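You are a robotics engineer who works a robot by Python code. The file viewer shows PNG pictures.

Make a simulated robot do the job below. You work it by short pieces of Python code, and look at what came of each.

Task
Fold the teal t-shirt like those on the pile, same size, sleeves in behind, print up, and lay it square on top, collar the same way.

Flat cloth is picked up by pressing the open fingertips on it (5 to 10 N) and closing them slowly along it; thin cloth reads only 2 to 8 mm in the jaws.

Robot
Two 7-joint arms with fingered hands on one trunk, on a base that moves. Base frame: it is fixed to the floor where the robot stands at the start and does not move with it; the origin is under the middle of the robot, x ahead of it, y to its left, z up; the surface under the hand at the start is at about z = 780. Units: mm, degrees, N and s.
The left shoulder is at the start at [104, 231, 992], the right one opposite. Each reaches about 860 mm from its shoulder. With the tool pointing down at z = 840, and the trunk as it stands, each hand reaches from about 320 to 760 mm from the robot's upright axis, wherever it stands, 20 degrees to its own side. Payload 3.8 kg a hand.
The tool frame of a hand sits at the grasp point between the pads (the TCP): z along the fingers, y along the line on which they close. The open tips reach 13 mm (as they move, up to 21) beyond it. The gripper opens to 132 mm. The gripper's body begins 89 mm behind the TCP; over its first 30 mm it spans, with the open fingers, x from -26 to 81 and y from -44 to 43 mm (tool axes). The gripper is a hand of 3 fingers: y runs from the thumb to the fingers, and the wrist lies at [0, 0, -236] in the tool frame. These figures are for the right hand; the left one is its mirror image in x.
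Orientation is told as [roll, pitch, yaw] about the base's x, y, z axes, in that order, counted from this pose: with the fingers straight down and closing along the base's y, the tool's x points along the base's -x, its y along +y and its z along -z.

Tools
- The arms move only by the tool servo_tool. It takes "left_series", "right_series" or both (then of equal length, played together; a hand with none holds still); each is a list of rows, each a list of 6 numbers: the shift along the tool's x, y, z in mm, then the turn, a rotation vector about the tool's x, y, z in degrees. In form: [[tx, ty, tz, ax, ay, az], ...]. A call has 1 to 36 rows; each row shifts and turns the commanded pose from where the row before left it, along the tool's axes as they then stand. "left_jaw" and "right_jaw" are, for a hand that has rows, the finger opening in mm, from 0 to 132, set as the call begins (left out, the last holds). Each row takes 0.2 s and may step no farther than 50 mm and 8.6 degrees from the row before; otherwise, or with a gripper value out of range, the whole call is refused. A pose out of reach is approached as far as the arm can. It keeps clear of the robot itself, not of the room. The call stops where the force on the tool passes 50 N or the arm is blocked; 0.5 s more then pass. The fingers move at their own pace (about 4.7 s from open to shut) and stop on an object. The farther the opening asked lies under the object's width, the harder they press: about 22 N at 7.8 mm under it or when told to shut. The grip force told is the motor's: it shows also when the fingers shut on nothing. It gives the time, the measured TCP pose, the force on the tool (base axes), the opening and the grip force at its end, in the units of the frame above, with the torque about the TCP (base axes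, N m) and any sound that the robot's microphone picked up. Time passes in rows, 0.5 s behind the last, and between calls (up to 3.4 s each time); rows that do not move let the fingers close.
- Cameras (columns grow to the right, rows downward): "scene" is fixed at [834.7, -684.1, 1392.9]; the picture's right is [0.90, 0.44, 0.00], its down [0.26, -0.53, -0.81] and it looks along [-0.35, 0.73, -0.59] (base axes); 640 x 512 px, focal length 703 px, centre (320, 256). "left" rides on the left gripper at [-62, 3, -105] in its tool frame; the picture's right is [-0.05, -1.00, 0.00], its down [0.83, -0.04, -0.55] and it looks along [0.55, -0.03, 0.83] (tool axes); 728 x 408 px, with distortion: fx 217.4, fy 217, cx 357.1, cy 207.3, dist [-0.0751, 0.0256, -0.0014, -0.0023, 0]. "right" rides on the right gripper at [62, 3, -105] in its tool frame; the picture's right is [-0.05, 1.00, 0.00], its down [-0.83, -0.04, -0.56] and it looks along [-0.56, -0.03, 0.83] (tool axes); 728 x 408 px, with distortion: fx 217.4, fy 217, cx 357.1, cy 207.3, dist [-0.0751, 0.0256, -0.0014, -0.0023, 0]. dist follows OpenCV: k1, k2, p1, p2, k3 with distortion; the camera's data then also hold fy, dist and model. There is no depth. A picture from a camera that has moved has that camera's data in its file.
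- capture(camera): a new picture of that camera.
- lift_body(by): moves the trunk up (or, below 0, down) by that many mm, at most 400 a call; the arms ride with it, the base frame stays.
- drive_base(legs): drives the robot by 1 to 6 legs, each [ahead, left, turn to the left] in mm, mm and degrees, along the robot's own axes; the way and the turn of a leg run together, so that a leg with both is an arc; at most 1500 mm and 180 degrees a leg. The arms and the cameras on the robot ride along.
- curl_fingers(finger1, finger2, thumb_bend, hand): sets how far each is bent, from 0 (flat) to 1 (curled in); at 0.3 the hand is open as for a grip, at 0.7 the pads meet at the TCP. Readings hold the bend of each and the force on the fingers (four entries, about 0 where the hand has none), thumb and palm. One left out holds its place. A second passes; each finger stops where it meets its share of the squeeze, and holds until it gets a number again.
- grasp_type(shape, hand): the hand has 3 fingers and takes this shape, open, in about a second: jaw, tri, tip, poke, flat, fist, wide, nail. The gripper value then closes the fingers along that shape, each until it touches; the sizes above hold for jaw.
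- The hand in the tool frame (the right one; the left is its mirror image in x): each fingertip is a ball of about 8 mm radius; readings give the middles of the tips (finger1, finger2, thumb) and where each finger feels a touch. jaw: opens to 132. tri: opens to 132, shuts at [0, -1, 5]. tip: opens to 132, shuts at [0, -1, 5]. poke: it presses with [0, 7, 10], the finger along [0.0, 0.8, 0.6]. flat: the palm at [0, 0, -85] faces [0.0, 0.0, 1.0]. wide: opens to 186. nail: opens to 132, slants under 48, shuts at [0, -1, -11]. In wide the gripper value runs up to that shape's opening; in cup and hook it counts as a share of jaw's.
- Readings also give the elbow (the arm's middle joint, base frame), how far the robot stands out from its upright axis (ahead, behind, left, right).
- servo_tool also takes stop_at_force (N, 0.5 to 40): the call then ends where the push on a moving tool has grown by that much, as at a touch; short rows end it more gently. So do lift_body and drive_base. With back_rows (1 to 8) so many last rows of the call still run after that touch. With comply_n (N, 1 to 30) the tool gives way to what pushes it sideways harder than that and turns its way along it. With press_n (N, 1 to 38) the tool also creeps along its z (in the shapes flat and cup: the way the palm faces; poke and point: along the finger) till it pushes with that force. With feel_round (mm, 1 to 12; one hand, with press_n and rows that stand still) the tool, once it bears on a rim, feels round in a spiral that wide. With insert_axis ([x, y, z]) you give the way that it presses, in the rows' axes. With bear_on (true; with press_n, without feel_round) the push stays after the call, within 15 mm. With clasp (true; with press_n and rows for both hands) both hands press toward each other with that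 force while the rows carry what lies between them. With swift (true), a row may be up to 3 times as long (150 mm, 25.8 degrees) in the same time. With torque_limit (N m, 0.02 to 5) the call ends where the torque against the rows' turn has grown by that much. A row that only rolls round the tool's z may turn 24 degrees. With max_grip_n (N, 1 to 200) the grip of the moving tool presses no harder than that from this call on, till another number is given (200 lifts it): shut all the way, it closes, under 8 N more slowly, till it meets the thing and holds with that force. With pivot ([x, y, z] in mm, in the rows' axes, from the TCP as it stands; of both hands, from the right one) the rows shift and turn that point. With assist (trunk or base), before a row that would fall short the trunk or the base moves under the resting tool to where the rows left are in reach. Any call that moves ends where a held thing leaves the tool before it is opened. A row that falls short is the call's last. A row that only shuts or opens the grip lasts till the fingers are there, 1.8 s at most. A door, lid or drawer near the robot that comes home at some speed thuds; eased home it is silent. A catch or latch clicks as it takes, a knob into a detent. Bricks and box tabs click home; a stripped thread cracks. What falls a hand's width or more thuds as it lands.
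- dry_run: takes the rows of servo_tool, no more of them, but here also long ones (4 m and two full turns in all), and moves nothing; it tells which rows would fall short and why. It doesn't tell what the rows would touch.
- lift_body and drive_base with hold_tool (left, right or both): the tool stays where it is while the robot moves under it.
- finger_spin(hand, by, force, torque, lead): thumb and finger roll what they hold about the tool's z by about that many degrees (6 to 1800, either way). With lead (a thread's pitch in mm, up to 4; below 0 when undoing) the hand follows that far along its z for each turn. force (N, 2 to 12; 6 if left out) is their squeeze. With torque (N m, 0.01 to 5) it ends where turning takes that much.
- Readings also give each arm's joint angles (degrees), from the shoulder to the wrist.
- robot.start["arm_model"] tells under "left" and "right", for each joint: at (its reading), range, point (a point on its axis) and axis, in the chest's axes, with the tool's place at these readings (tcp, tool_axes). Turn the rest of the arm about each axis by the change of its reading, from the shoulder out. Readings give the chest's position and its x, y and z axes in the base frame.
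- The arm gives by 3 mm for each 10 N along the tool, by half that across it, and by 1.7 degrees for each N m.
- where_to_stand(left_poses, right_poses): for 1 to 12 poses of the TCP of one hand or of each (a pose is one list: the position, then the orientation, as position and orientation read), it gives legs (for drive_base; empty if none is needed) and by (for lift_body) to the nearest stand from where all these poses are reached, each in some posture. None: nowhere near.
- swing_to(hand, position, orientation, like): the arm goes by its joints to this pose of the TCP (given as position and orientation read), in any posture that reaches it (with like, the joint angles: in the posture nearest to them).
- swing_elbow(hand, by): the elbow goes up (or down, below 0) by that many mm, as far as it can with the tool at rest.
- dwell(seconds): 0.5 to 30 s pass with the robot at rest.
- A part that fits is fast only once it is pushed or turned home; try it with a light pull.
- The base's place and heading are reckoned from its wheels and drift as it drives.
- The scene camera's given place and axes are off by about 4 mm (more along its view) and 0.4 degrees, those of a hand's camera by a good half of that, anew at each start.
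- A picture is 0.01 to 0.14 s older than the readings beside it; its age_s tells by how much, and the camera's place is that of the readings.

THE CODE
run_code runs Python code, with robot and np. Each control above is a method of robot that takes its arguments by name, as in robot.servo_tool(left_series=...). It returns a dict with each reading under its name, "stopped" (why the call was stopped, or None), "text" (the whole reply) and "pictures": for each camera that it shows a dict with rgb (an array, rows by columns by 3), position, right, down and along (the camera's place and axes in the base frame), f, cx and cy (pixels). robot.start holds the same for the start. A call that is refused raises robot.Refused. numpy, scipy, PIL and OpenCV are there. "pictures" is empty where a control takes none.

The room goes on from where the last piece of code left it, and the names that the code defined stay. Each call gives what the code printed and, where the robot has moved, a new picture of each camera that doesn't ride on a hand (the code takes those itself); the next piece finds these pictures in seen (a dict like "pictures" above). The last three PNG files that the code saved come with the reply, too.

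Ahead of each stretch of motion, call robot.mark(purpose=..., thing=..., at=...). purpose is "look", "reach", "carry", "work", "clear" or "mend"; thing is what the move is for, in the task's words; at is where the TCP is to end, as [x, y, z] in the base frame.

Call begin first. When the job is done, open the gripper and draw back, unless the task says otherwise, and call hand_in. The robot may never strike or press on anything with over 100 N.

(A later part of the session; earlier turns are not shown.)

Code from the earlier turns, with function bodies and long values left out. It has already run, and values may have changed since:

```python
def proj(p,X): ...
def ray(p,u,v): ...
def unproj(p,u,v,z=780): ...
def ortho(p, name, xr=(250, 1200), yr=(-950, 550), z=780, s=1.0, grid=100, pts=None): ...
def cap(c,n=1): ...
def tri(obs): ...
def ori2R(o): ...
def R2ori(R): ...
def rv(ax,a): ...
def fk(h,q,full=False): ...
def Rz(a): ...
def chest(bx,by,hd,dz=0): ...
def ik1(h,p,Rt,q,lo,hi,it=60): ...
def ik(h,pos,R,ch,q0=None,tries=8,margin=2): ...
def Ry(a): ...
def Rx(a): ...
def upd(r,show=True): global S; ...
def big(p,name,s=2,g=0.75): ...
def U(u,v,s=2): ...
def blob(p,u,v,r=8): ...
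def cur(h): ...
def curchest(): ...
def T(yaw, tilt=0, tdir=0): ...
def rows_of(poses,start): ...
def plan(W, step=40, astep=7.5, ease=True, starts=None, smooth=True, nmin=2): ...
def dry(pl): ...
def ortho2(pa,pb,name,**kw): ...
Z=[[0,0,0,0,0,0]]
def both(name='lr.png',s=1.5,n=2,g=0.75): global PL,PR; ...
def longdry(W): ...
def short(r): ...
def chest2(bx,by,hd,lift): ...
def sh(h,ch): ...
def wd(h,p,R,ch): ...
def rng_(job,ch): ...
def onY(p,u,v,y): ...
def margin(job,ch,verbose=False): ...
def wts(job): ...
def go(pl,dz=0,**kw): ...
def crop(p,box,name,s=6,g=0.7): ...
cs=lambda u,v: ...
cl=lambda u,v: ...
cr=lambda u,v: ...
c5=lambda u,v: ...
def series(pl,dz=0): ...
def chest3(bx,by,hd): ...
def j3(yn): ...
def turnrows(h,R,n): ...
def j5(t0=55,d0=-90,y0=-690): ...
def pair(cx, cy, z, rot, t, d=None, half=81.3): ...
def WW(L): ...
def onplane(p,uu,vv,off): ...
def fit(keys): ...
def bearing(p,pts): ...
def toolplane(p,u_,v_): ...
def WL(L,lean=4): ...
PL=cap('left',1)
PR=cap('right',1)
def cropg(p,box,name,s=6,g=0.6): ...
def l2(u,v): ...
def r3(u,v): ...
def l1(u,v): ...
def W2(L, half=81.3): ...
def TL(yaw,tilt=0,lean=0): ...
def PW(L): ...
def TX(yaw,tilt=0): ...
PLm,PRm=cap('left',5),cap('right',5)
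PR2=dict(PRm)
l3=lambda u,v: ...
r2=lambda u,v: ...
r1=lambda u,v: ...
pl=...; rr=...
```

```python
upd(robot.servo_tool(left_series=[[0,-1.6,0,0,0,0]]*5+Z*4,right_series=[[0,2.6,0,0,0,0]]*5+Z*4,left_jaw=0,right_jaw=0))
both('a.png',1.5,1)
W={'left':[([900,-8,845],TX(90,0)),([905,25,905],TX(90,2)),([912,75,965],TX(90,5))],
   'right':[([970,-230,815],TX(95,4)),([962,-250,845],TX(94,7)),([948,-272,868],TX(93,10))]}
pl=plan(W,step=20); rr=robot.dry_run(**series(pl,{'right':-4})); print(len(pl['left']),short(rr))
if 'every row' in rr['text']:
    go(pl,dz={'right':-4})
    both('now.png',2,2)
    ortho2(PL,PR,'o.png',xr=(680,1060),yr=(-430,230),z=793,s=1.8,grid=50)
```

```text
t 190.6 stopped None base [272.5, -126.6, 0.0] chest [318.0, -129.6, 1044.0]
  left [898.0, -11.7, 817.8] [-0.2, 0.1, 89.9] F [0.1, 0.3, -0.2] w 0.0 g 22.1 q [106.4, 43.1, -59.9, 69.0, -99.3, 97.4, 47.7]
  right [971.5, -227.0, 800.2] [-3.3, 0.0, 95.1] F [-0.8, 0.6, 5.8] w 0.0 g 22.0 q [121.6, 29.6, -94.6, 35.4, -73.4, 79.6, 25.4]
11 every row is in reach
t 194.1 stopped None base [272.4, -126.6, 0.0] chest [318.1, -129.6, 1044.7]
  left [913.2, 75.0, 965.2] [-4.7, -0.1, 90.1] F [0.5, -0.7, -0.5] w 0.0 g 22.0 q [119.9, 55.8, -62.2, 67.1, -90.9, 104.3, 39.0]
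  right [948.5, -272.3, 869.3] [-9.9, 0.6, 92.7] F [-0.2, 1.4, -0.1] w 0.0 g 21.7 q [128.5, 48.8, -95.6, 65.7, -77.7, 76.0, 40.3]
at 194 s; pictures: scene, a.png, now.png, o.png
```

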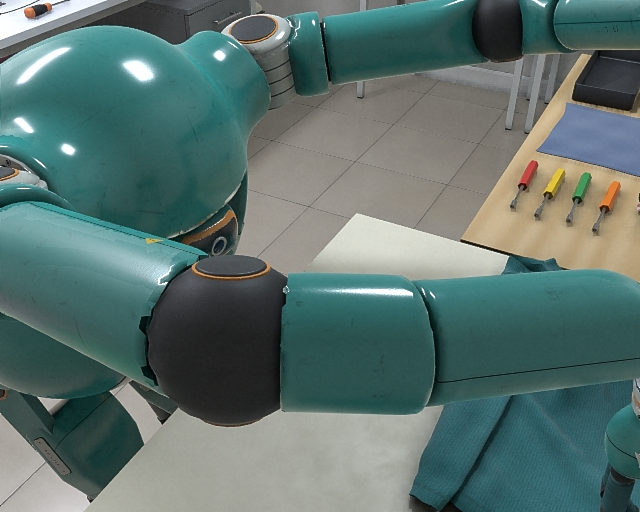

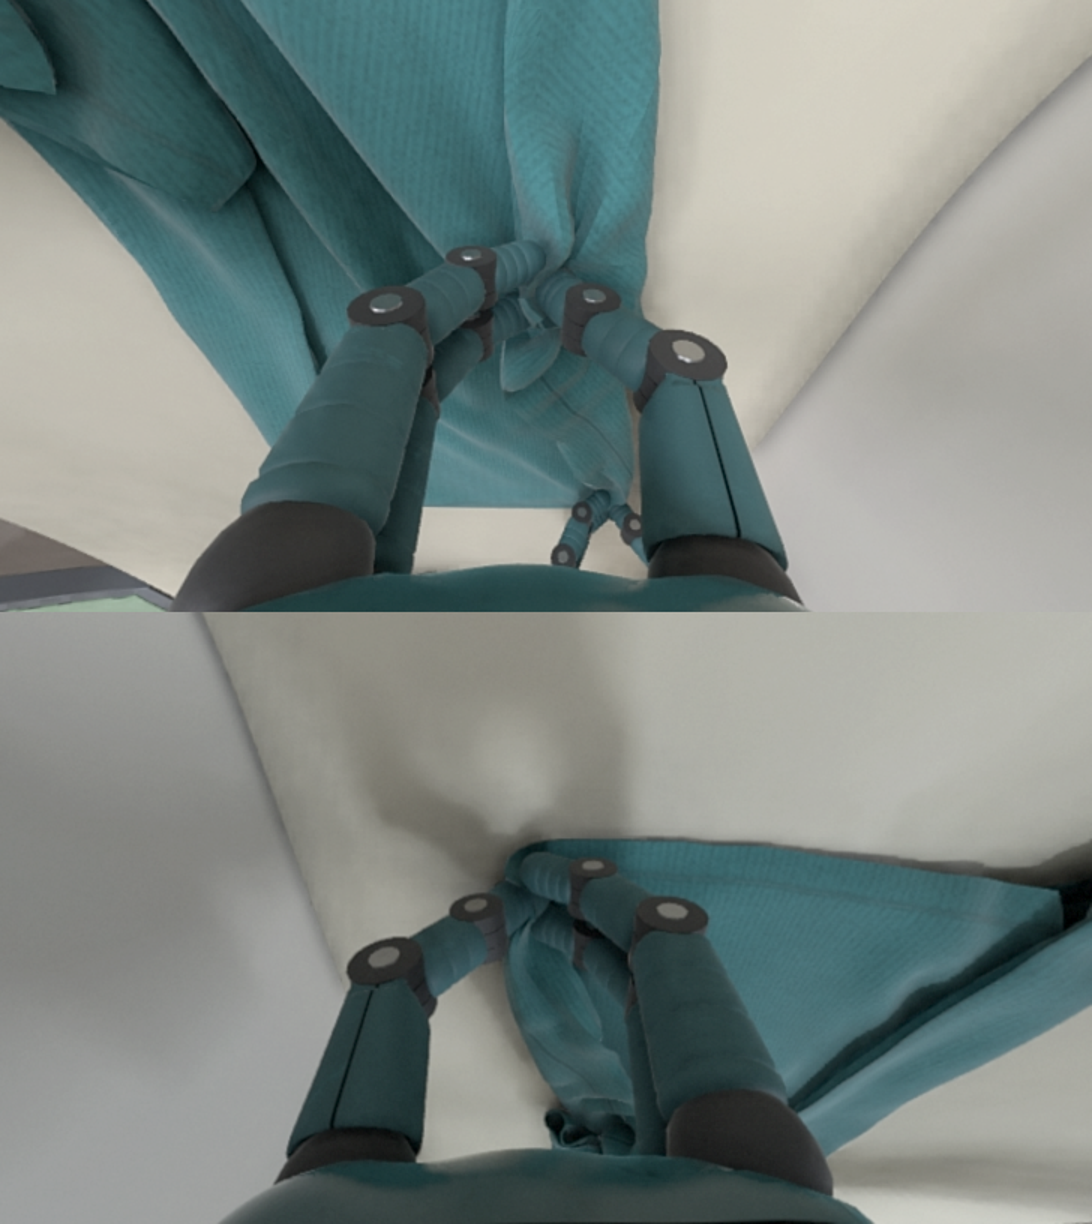

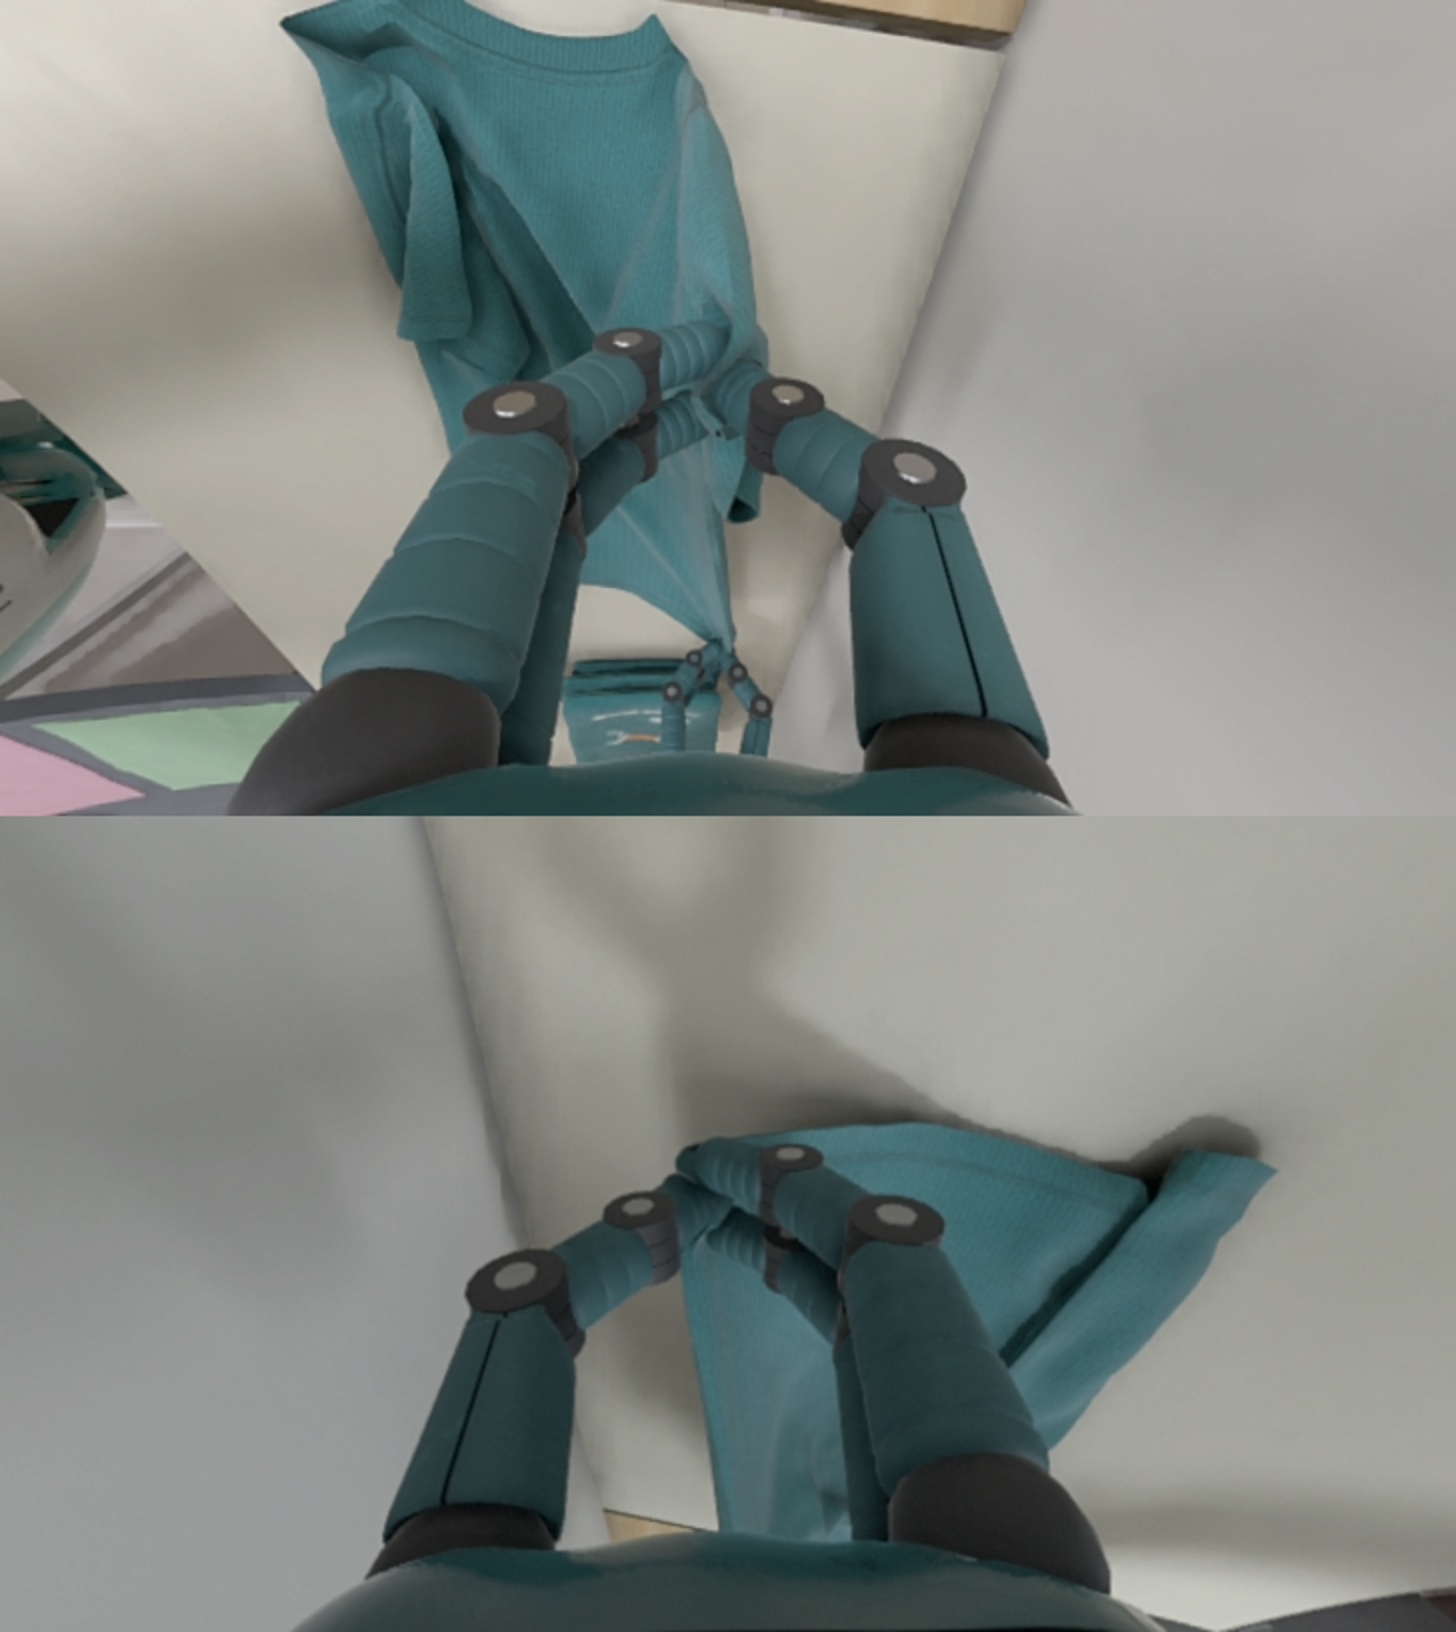

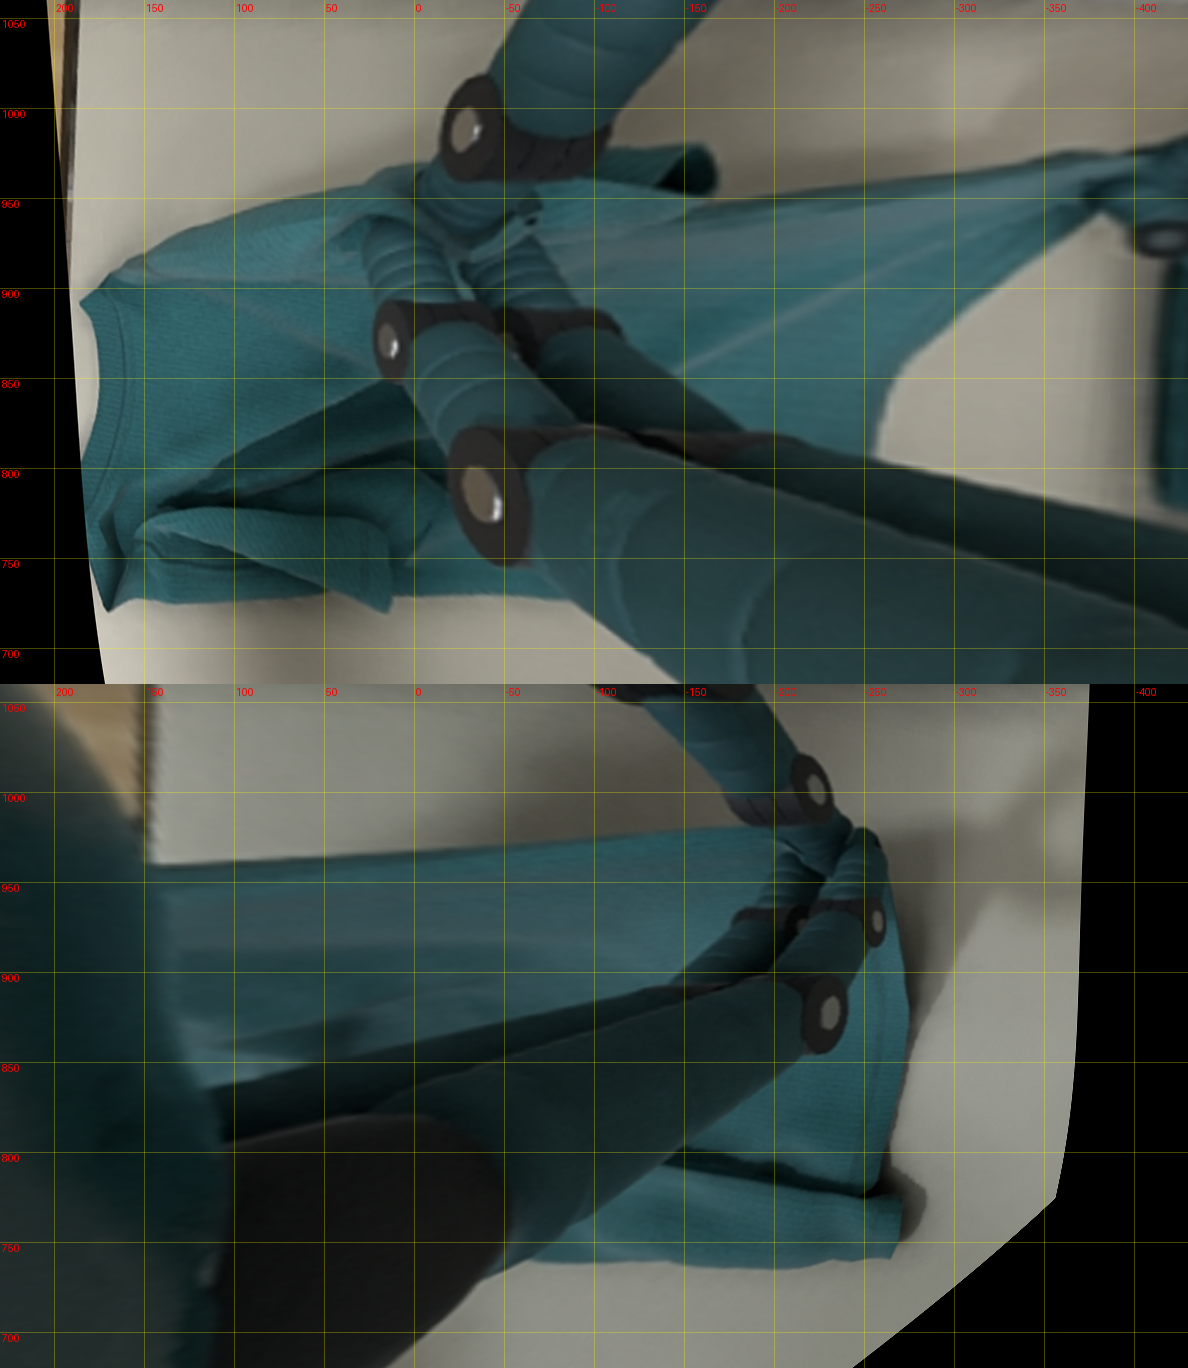

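```python
W={'left':[([865,74,950],TX(90,7)),([818,72,905],TX(90,10)),([790,70,858],TX(90,14)),([779,69,834],TX(90,16))],
   'right':[([926,-273,863],TX(92,14)),([904,-275,846],TX(91,19)),([888,-277,826],TX(90,24)),([881,-278,815],TX(90,28))]}
pl=plan(W,step=18); rr=robot.dry_run(**series(pl)); print(len(pl['left']),short(rr))
if 'every row' in rr['text']:
    robot.mark(purpose='mend',thing='teal t-shirt far side',at=[779,69,834])
    go(pl)
    both('now.png',2,2)
    ortho2(PL,PR,'o.png',xr=(680,1020),yr=(-350,230),z=795,s=2,grid=50)
```

```text
13 every row is in reach
t 200.9 stopped None base [272.4, -126.6, 0.0] chest [318.1, -129.5, 1045.0]
  left [779.1, 67.9, 833.6] [-15.8, 0.0, 90.2] F [0.5, -0.5, 0.2] w 0.0 g 21.5 q [98.1, 74.5, -60.7, 122.1, -102.8, 86.4, 71.3]
  right [880.0, -277.4, 814.8] [-27.9, 0.2, 90.0] F [-0.2, 1.2, -0.3] w 0.0 g 22.1 q [127.8, 62.7, -103.5, 107.4, -109.8, 60.0, 80.9]
at 201 s; pictures: scene, now.png, o.png
```

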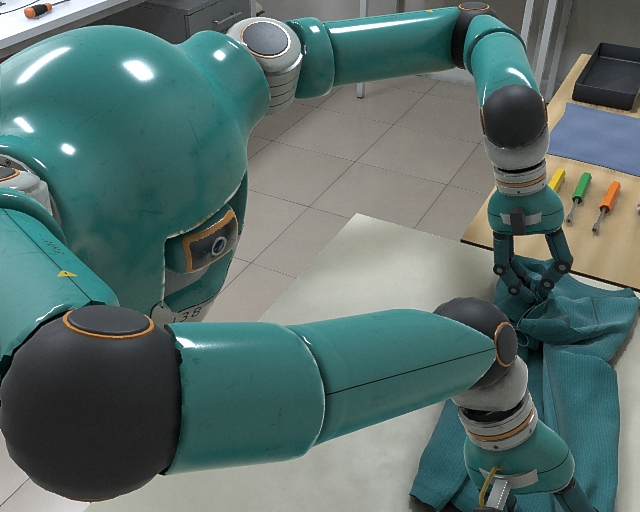

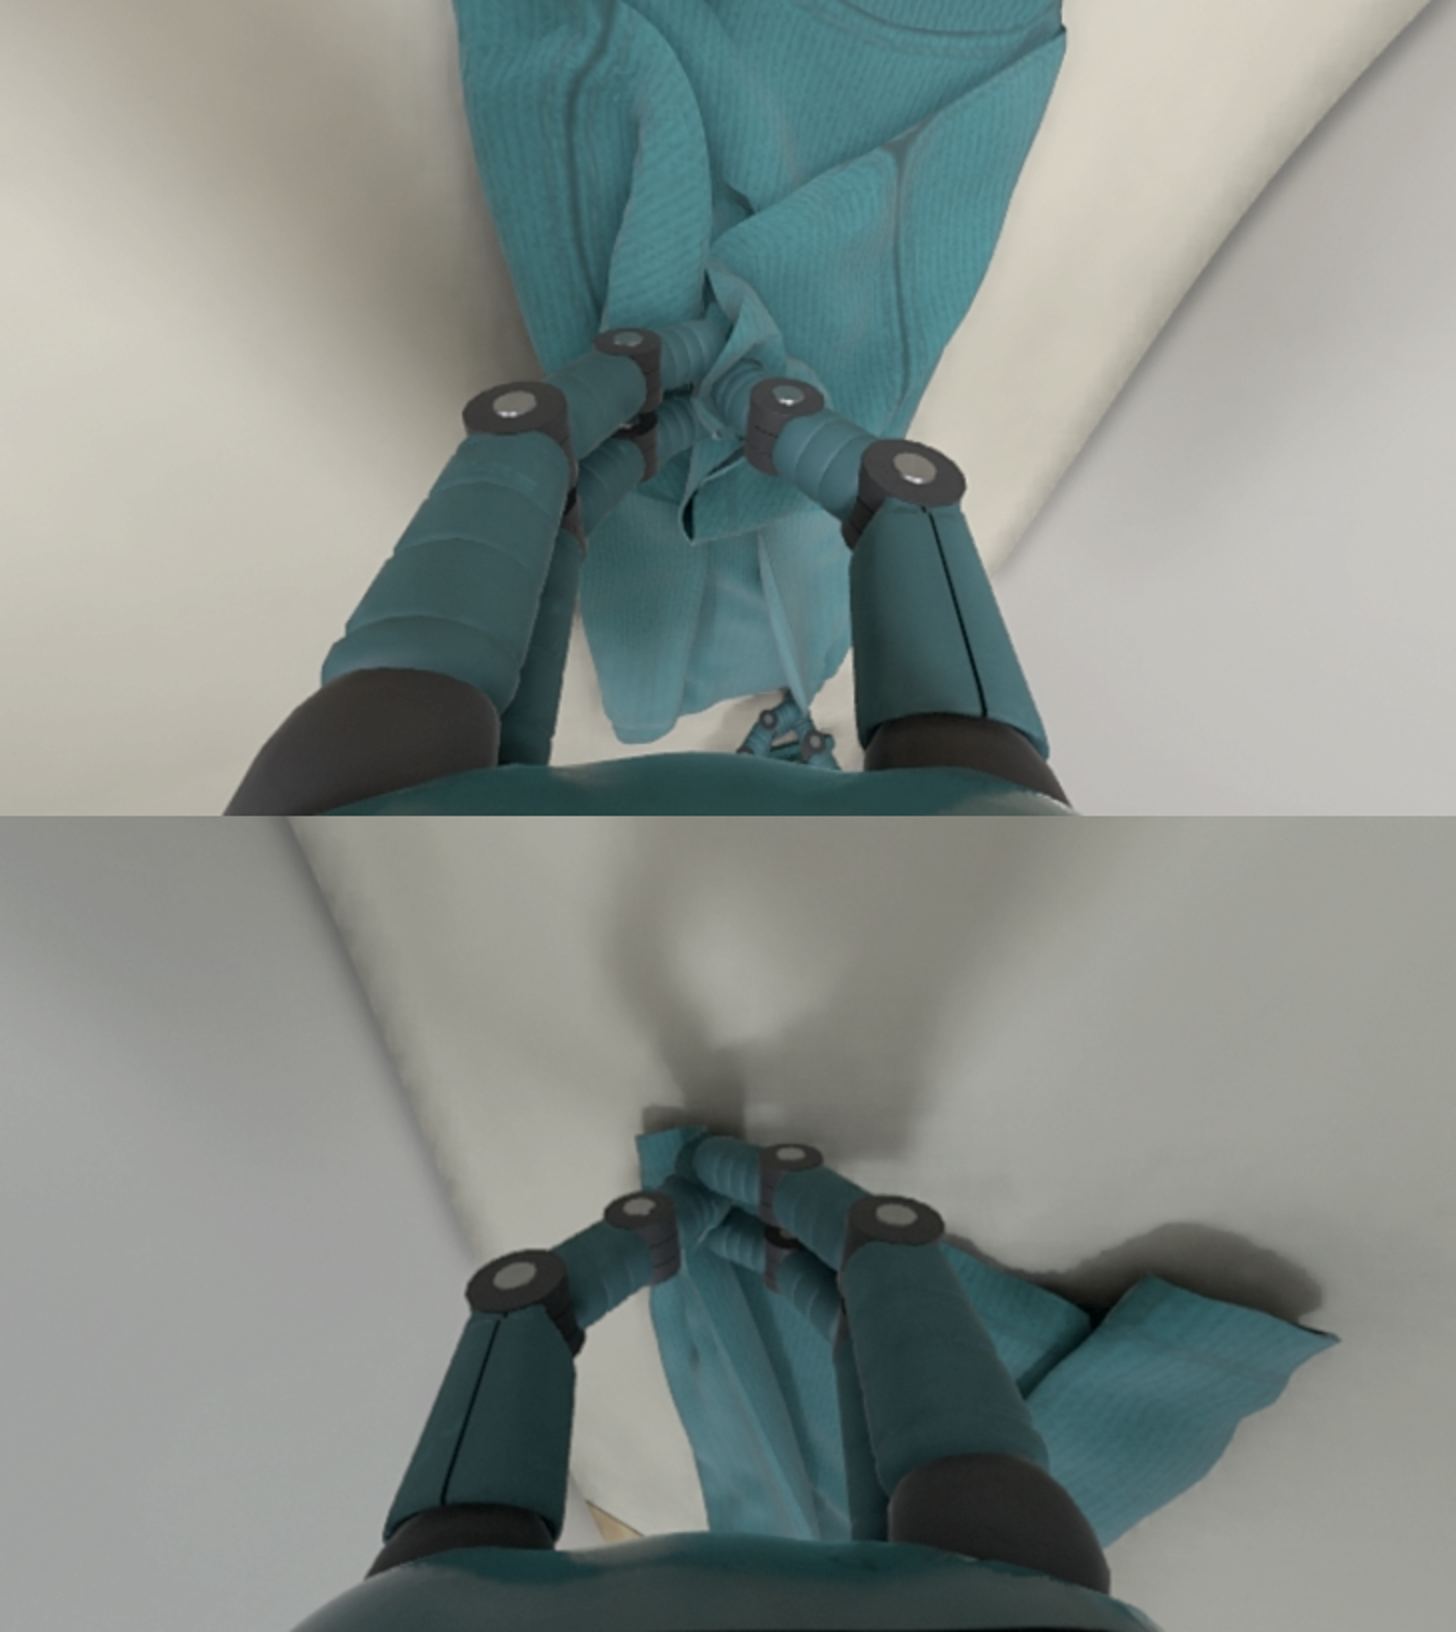

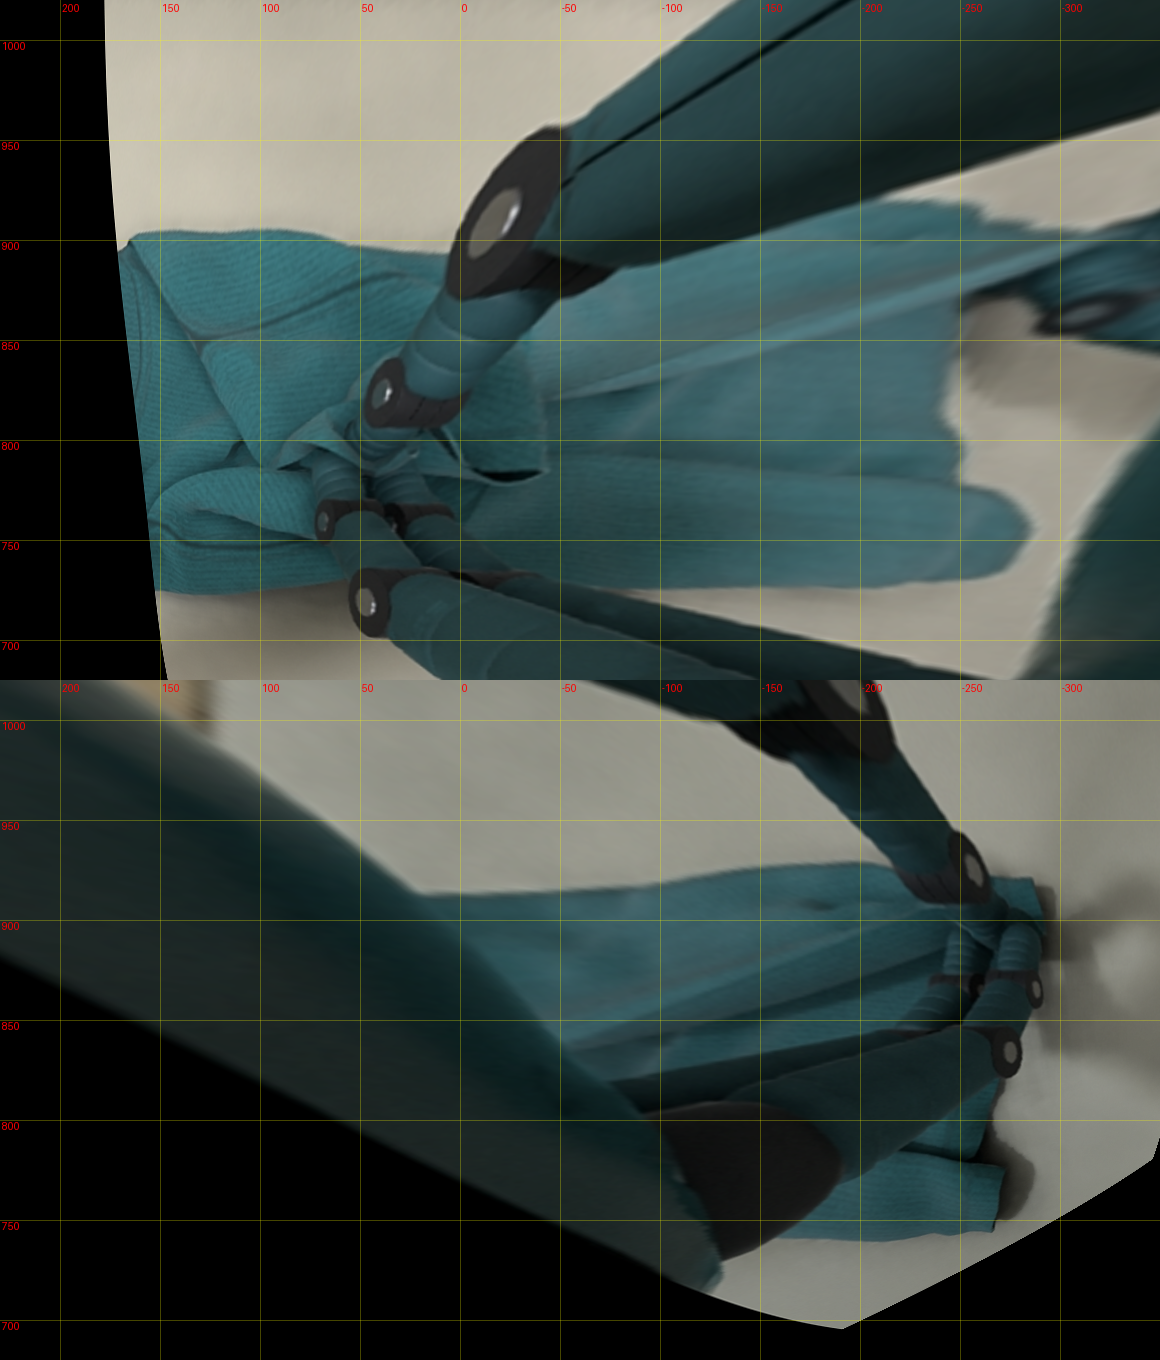

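```python
Rr=cur('right'); 
W={'left':[([805,68,872],TX(90,12)),([865,62,906],TX(90,7)),([928,58,900],TX(90,3)),([962,58,866],TX(90,2))],
   'right':[([882,-277,818],TX(90,27)),([888,-277,826],TX(90,25)),([896,-277,832],TX(90,23)),([902,-277,834],TX(90,22))]}
p1=plan(W,step=22)
W={'left':[([928,58,882],TX(90,6)),([888,60,870],TX(90,12)),([853,62,843],TX(90,18)),([838,63,826],TX(90,22))],
   'right':[([898,-277,832],TX(90,23)),([891,-277,826],TX(90,25)),([884,-277,819],TX(90,27)),([880,-277,815],TX(90,28))]}
p2=plan(W,step=18,starts={h:p1[h][-1] for h in p1})
pl={h:p1[h]+p2[h] for h in p1}
rr=robot.dry_run(**series(pl)); print(len(pl['left']),short(rr))
if 'every row' in rr['text']:
    robot.mark(purpose='mend',thing='teal t-shirt far side',at=[838,63,826])
    go(pl)
    both('now.png',2,2)
    ortho2(PL,PR,'o.png',xr=(680,1020),yr=(-350,230),z=795,s=2,grid=50)
```

```text
24 every row is in reach
t 209.9 stopped None base [272.4, -126.6, 0.0] chest [318.4, -129.5, 1044.2]
  left [838.3, 63.0, 826.1] [-22.1, 0.1, 89.9] F [0.4, -0.1, 0.3] w 0.0 g 22.1 q [98.6, 70.6, -63.0, 114.2, -110.6, 82.0, 67.8]
  right [881.3, -277.5, 814.9] [-28.0, -0.3, 90.0] F [-0.1, 1.1, -0.1] w 0.0 g 22.2 q [128.2, 63.0, -104.0, 107.4, -109.7, 59.2, 81.0]
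at 210 s; pictures: scene, now.png, o.png
```

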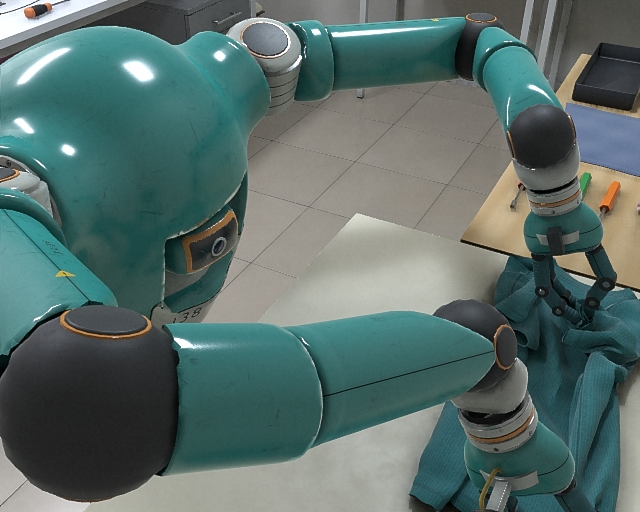

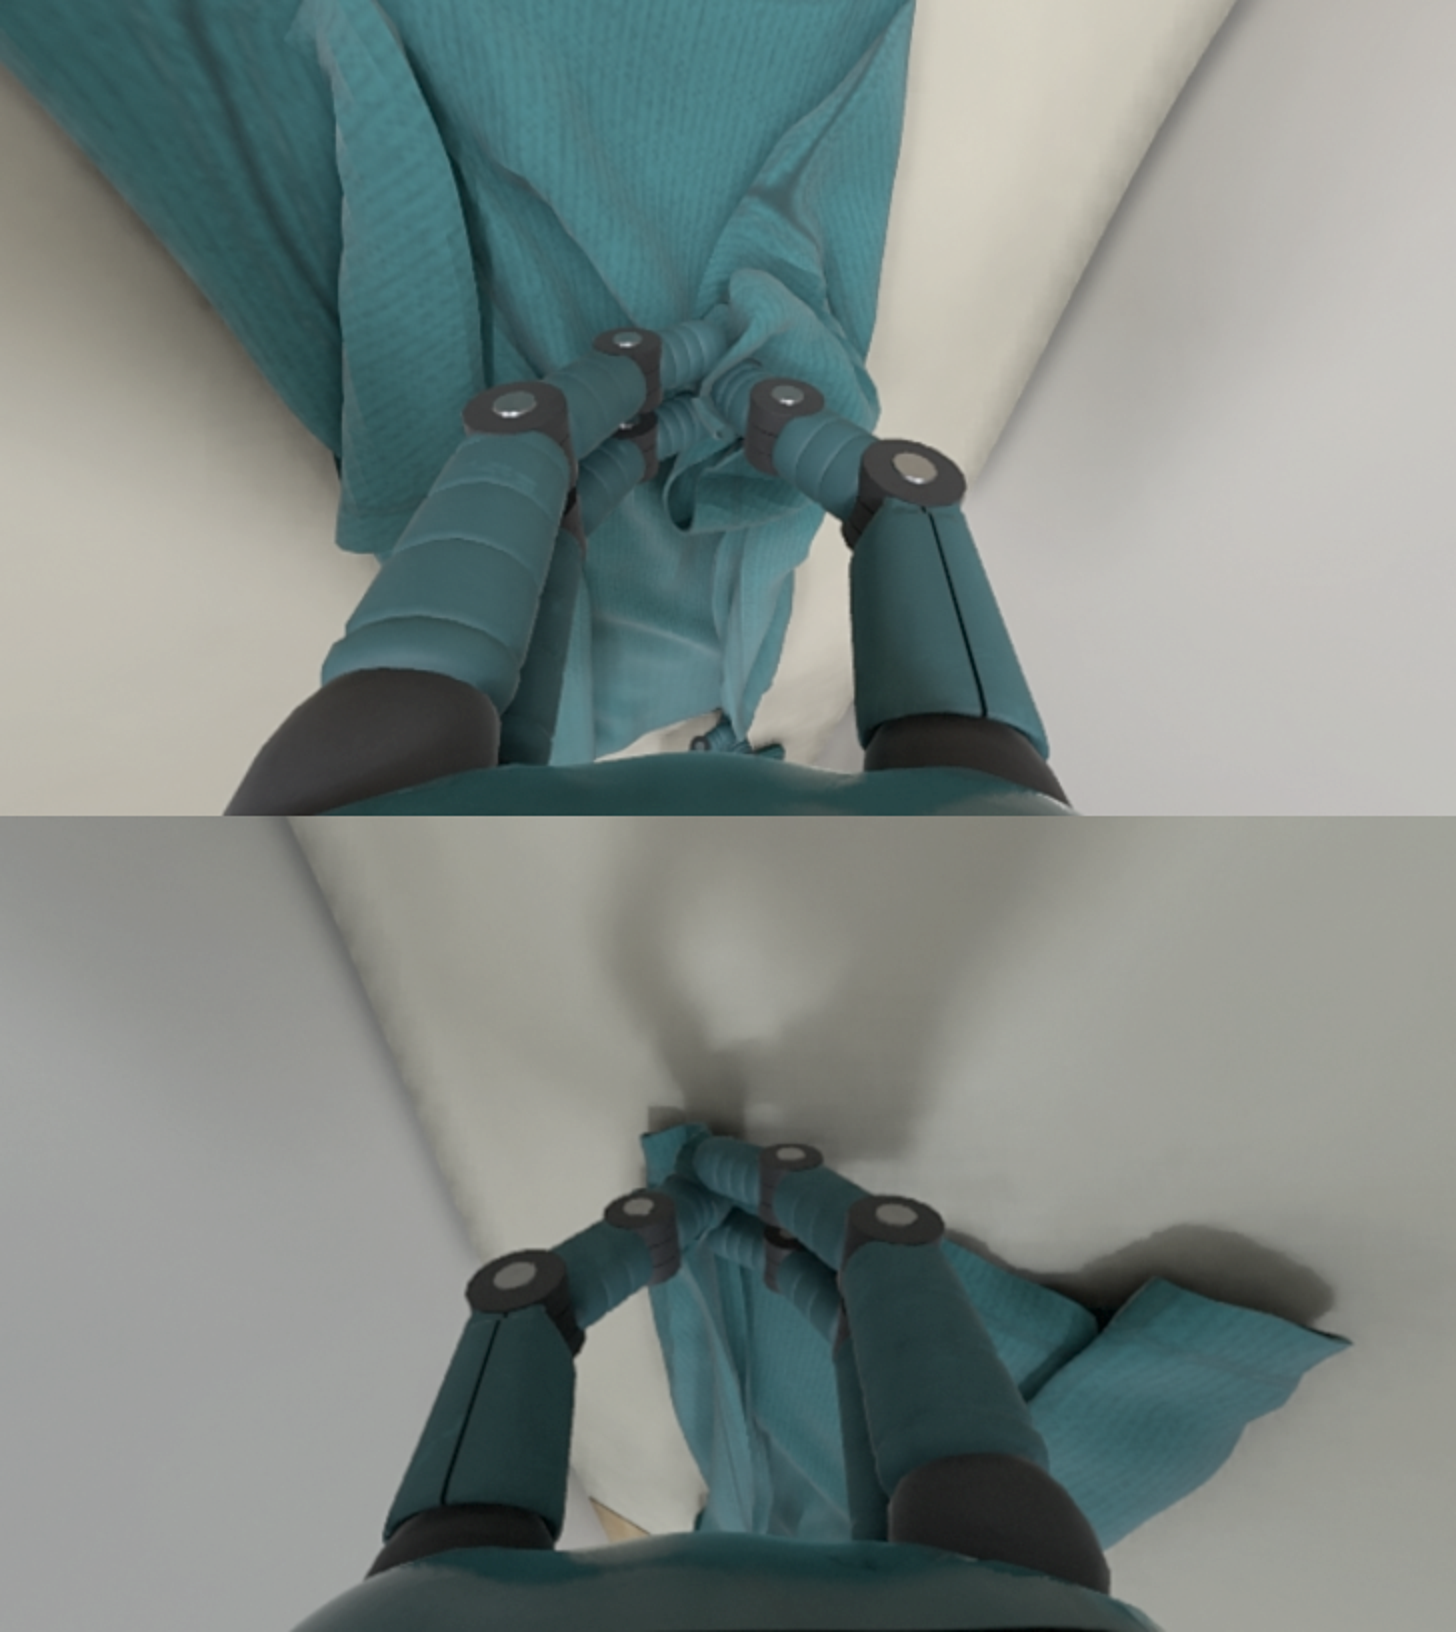

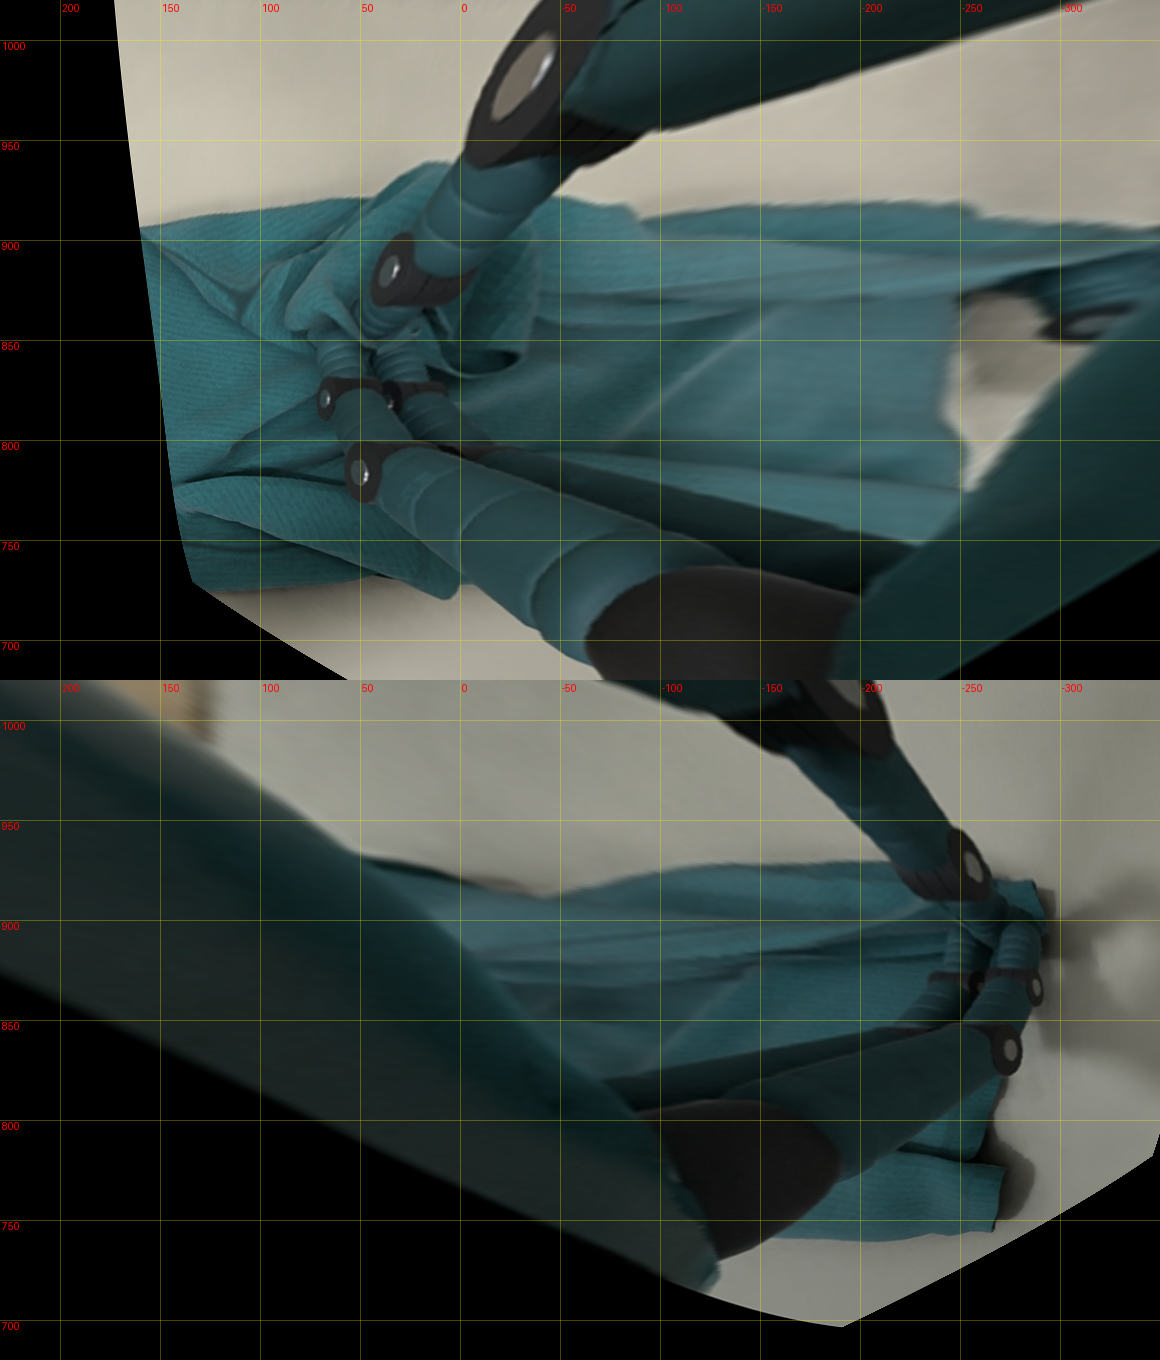

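```python
p1=plan({'left':[([820,66,824],TX(90,24))],'right':[([876,-277,813],TX(90,28))]},step=8,ease=False)
st={h:p1[h][-1] for h in p1}
W={'left':[([806,66,826],TX(90,16)),([790,64,832],TX(90,9)),([776,58,855],TX(90,4)),([760,45,900],TX(90,0))],
   'right':[([858,-277,813],TX(90,20)),([838,-277,814],TX(90,12)),([826,-275,832],TX(90,5)),([812,-268,900],TX(90,0))]}
p2=plan(W,step=16,astep=5,starts=st)
full={h:p1[h]+[st[h]]*4+p2[h] for h in p1}
rr=robot.dry_run(**series(full)); print(len(full['left']),short(rr))
if 'every row' in rr['text']:
    go(p1)
    robot.mark(purpose='mend',thing='teal t-shirt far side',at=[760,45,900])
    go({h:[st[h]]*4+p2[h] for h in p1},left_jaw=32,right_jaw=28)
    both('now.png',2,3)
    ortho2(PL,PR,'o.png',xr=(680,1020),yr=(-350,230),z=797,s=2,grid=50)
```

```text
19 every row is in reach
t 214.8 stopped None base [272.4, -126.6, 0.0] chest [318.9, -129.6, 1042.3]
  left [819.7, 66.2, 824.3] [-24.3, 0.0, 89.8] F [0.4, -0.3, 0.0] w 0.0 g 22.0 q [98.6, 73.7, -64.4, 120.5, -112.8, 80.8, 72.0]
  right [875.1, -276.2, 813.5] [-27.9, 0.3, 90.0] F [0.0, 1.0, -0.2] w 0.0 g 21.8 q [128.7, 63.0, -104.0, 108.6, -110.0, 60.3, 81.9]
t 218.5 stopped None base [272.4, -126.6, 0.0] chest [318.3, -129.5, 1044.4]
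  left [760.4, 45.0, 900.1] [0.2, 0.2, 89.9] F [0.1, -0.2, -0.1] w 32.9 g 0.0 q [109.2, 68.3, -59.5, 108.7, -81.3, 100.0, 66.9]
  right [811.4, -268.7, 900.0] [-0.2, -0.2, 90.1] F [-0.2, 0.5, -0.3] w 28.5 g 0.2 q [135.1, 61.7, -95.8, 95.0, -69.8, 81.8, 58.3]
at 218 s; pictures: scene, now.png, o.png
```

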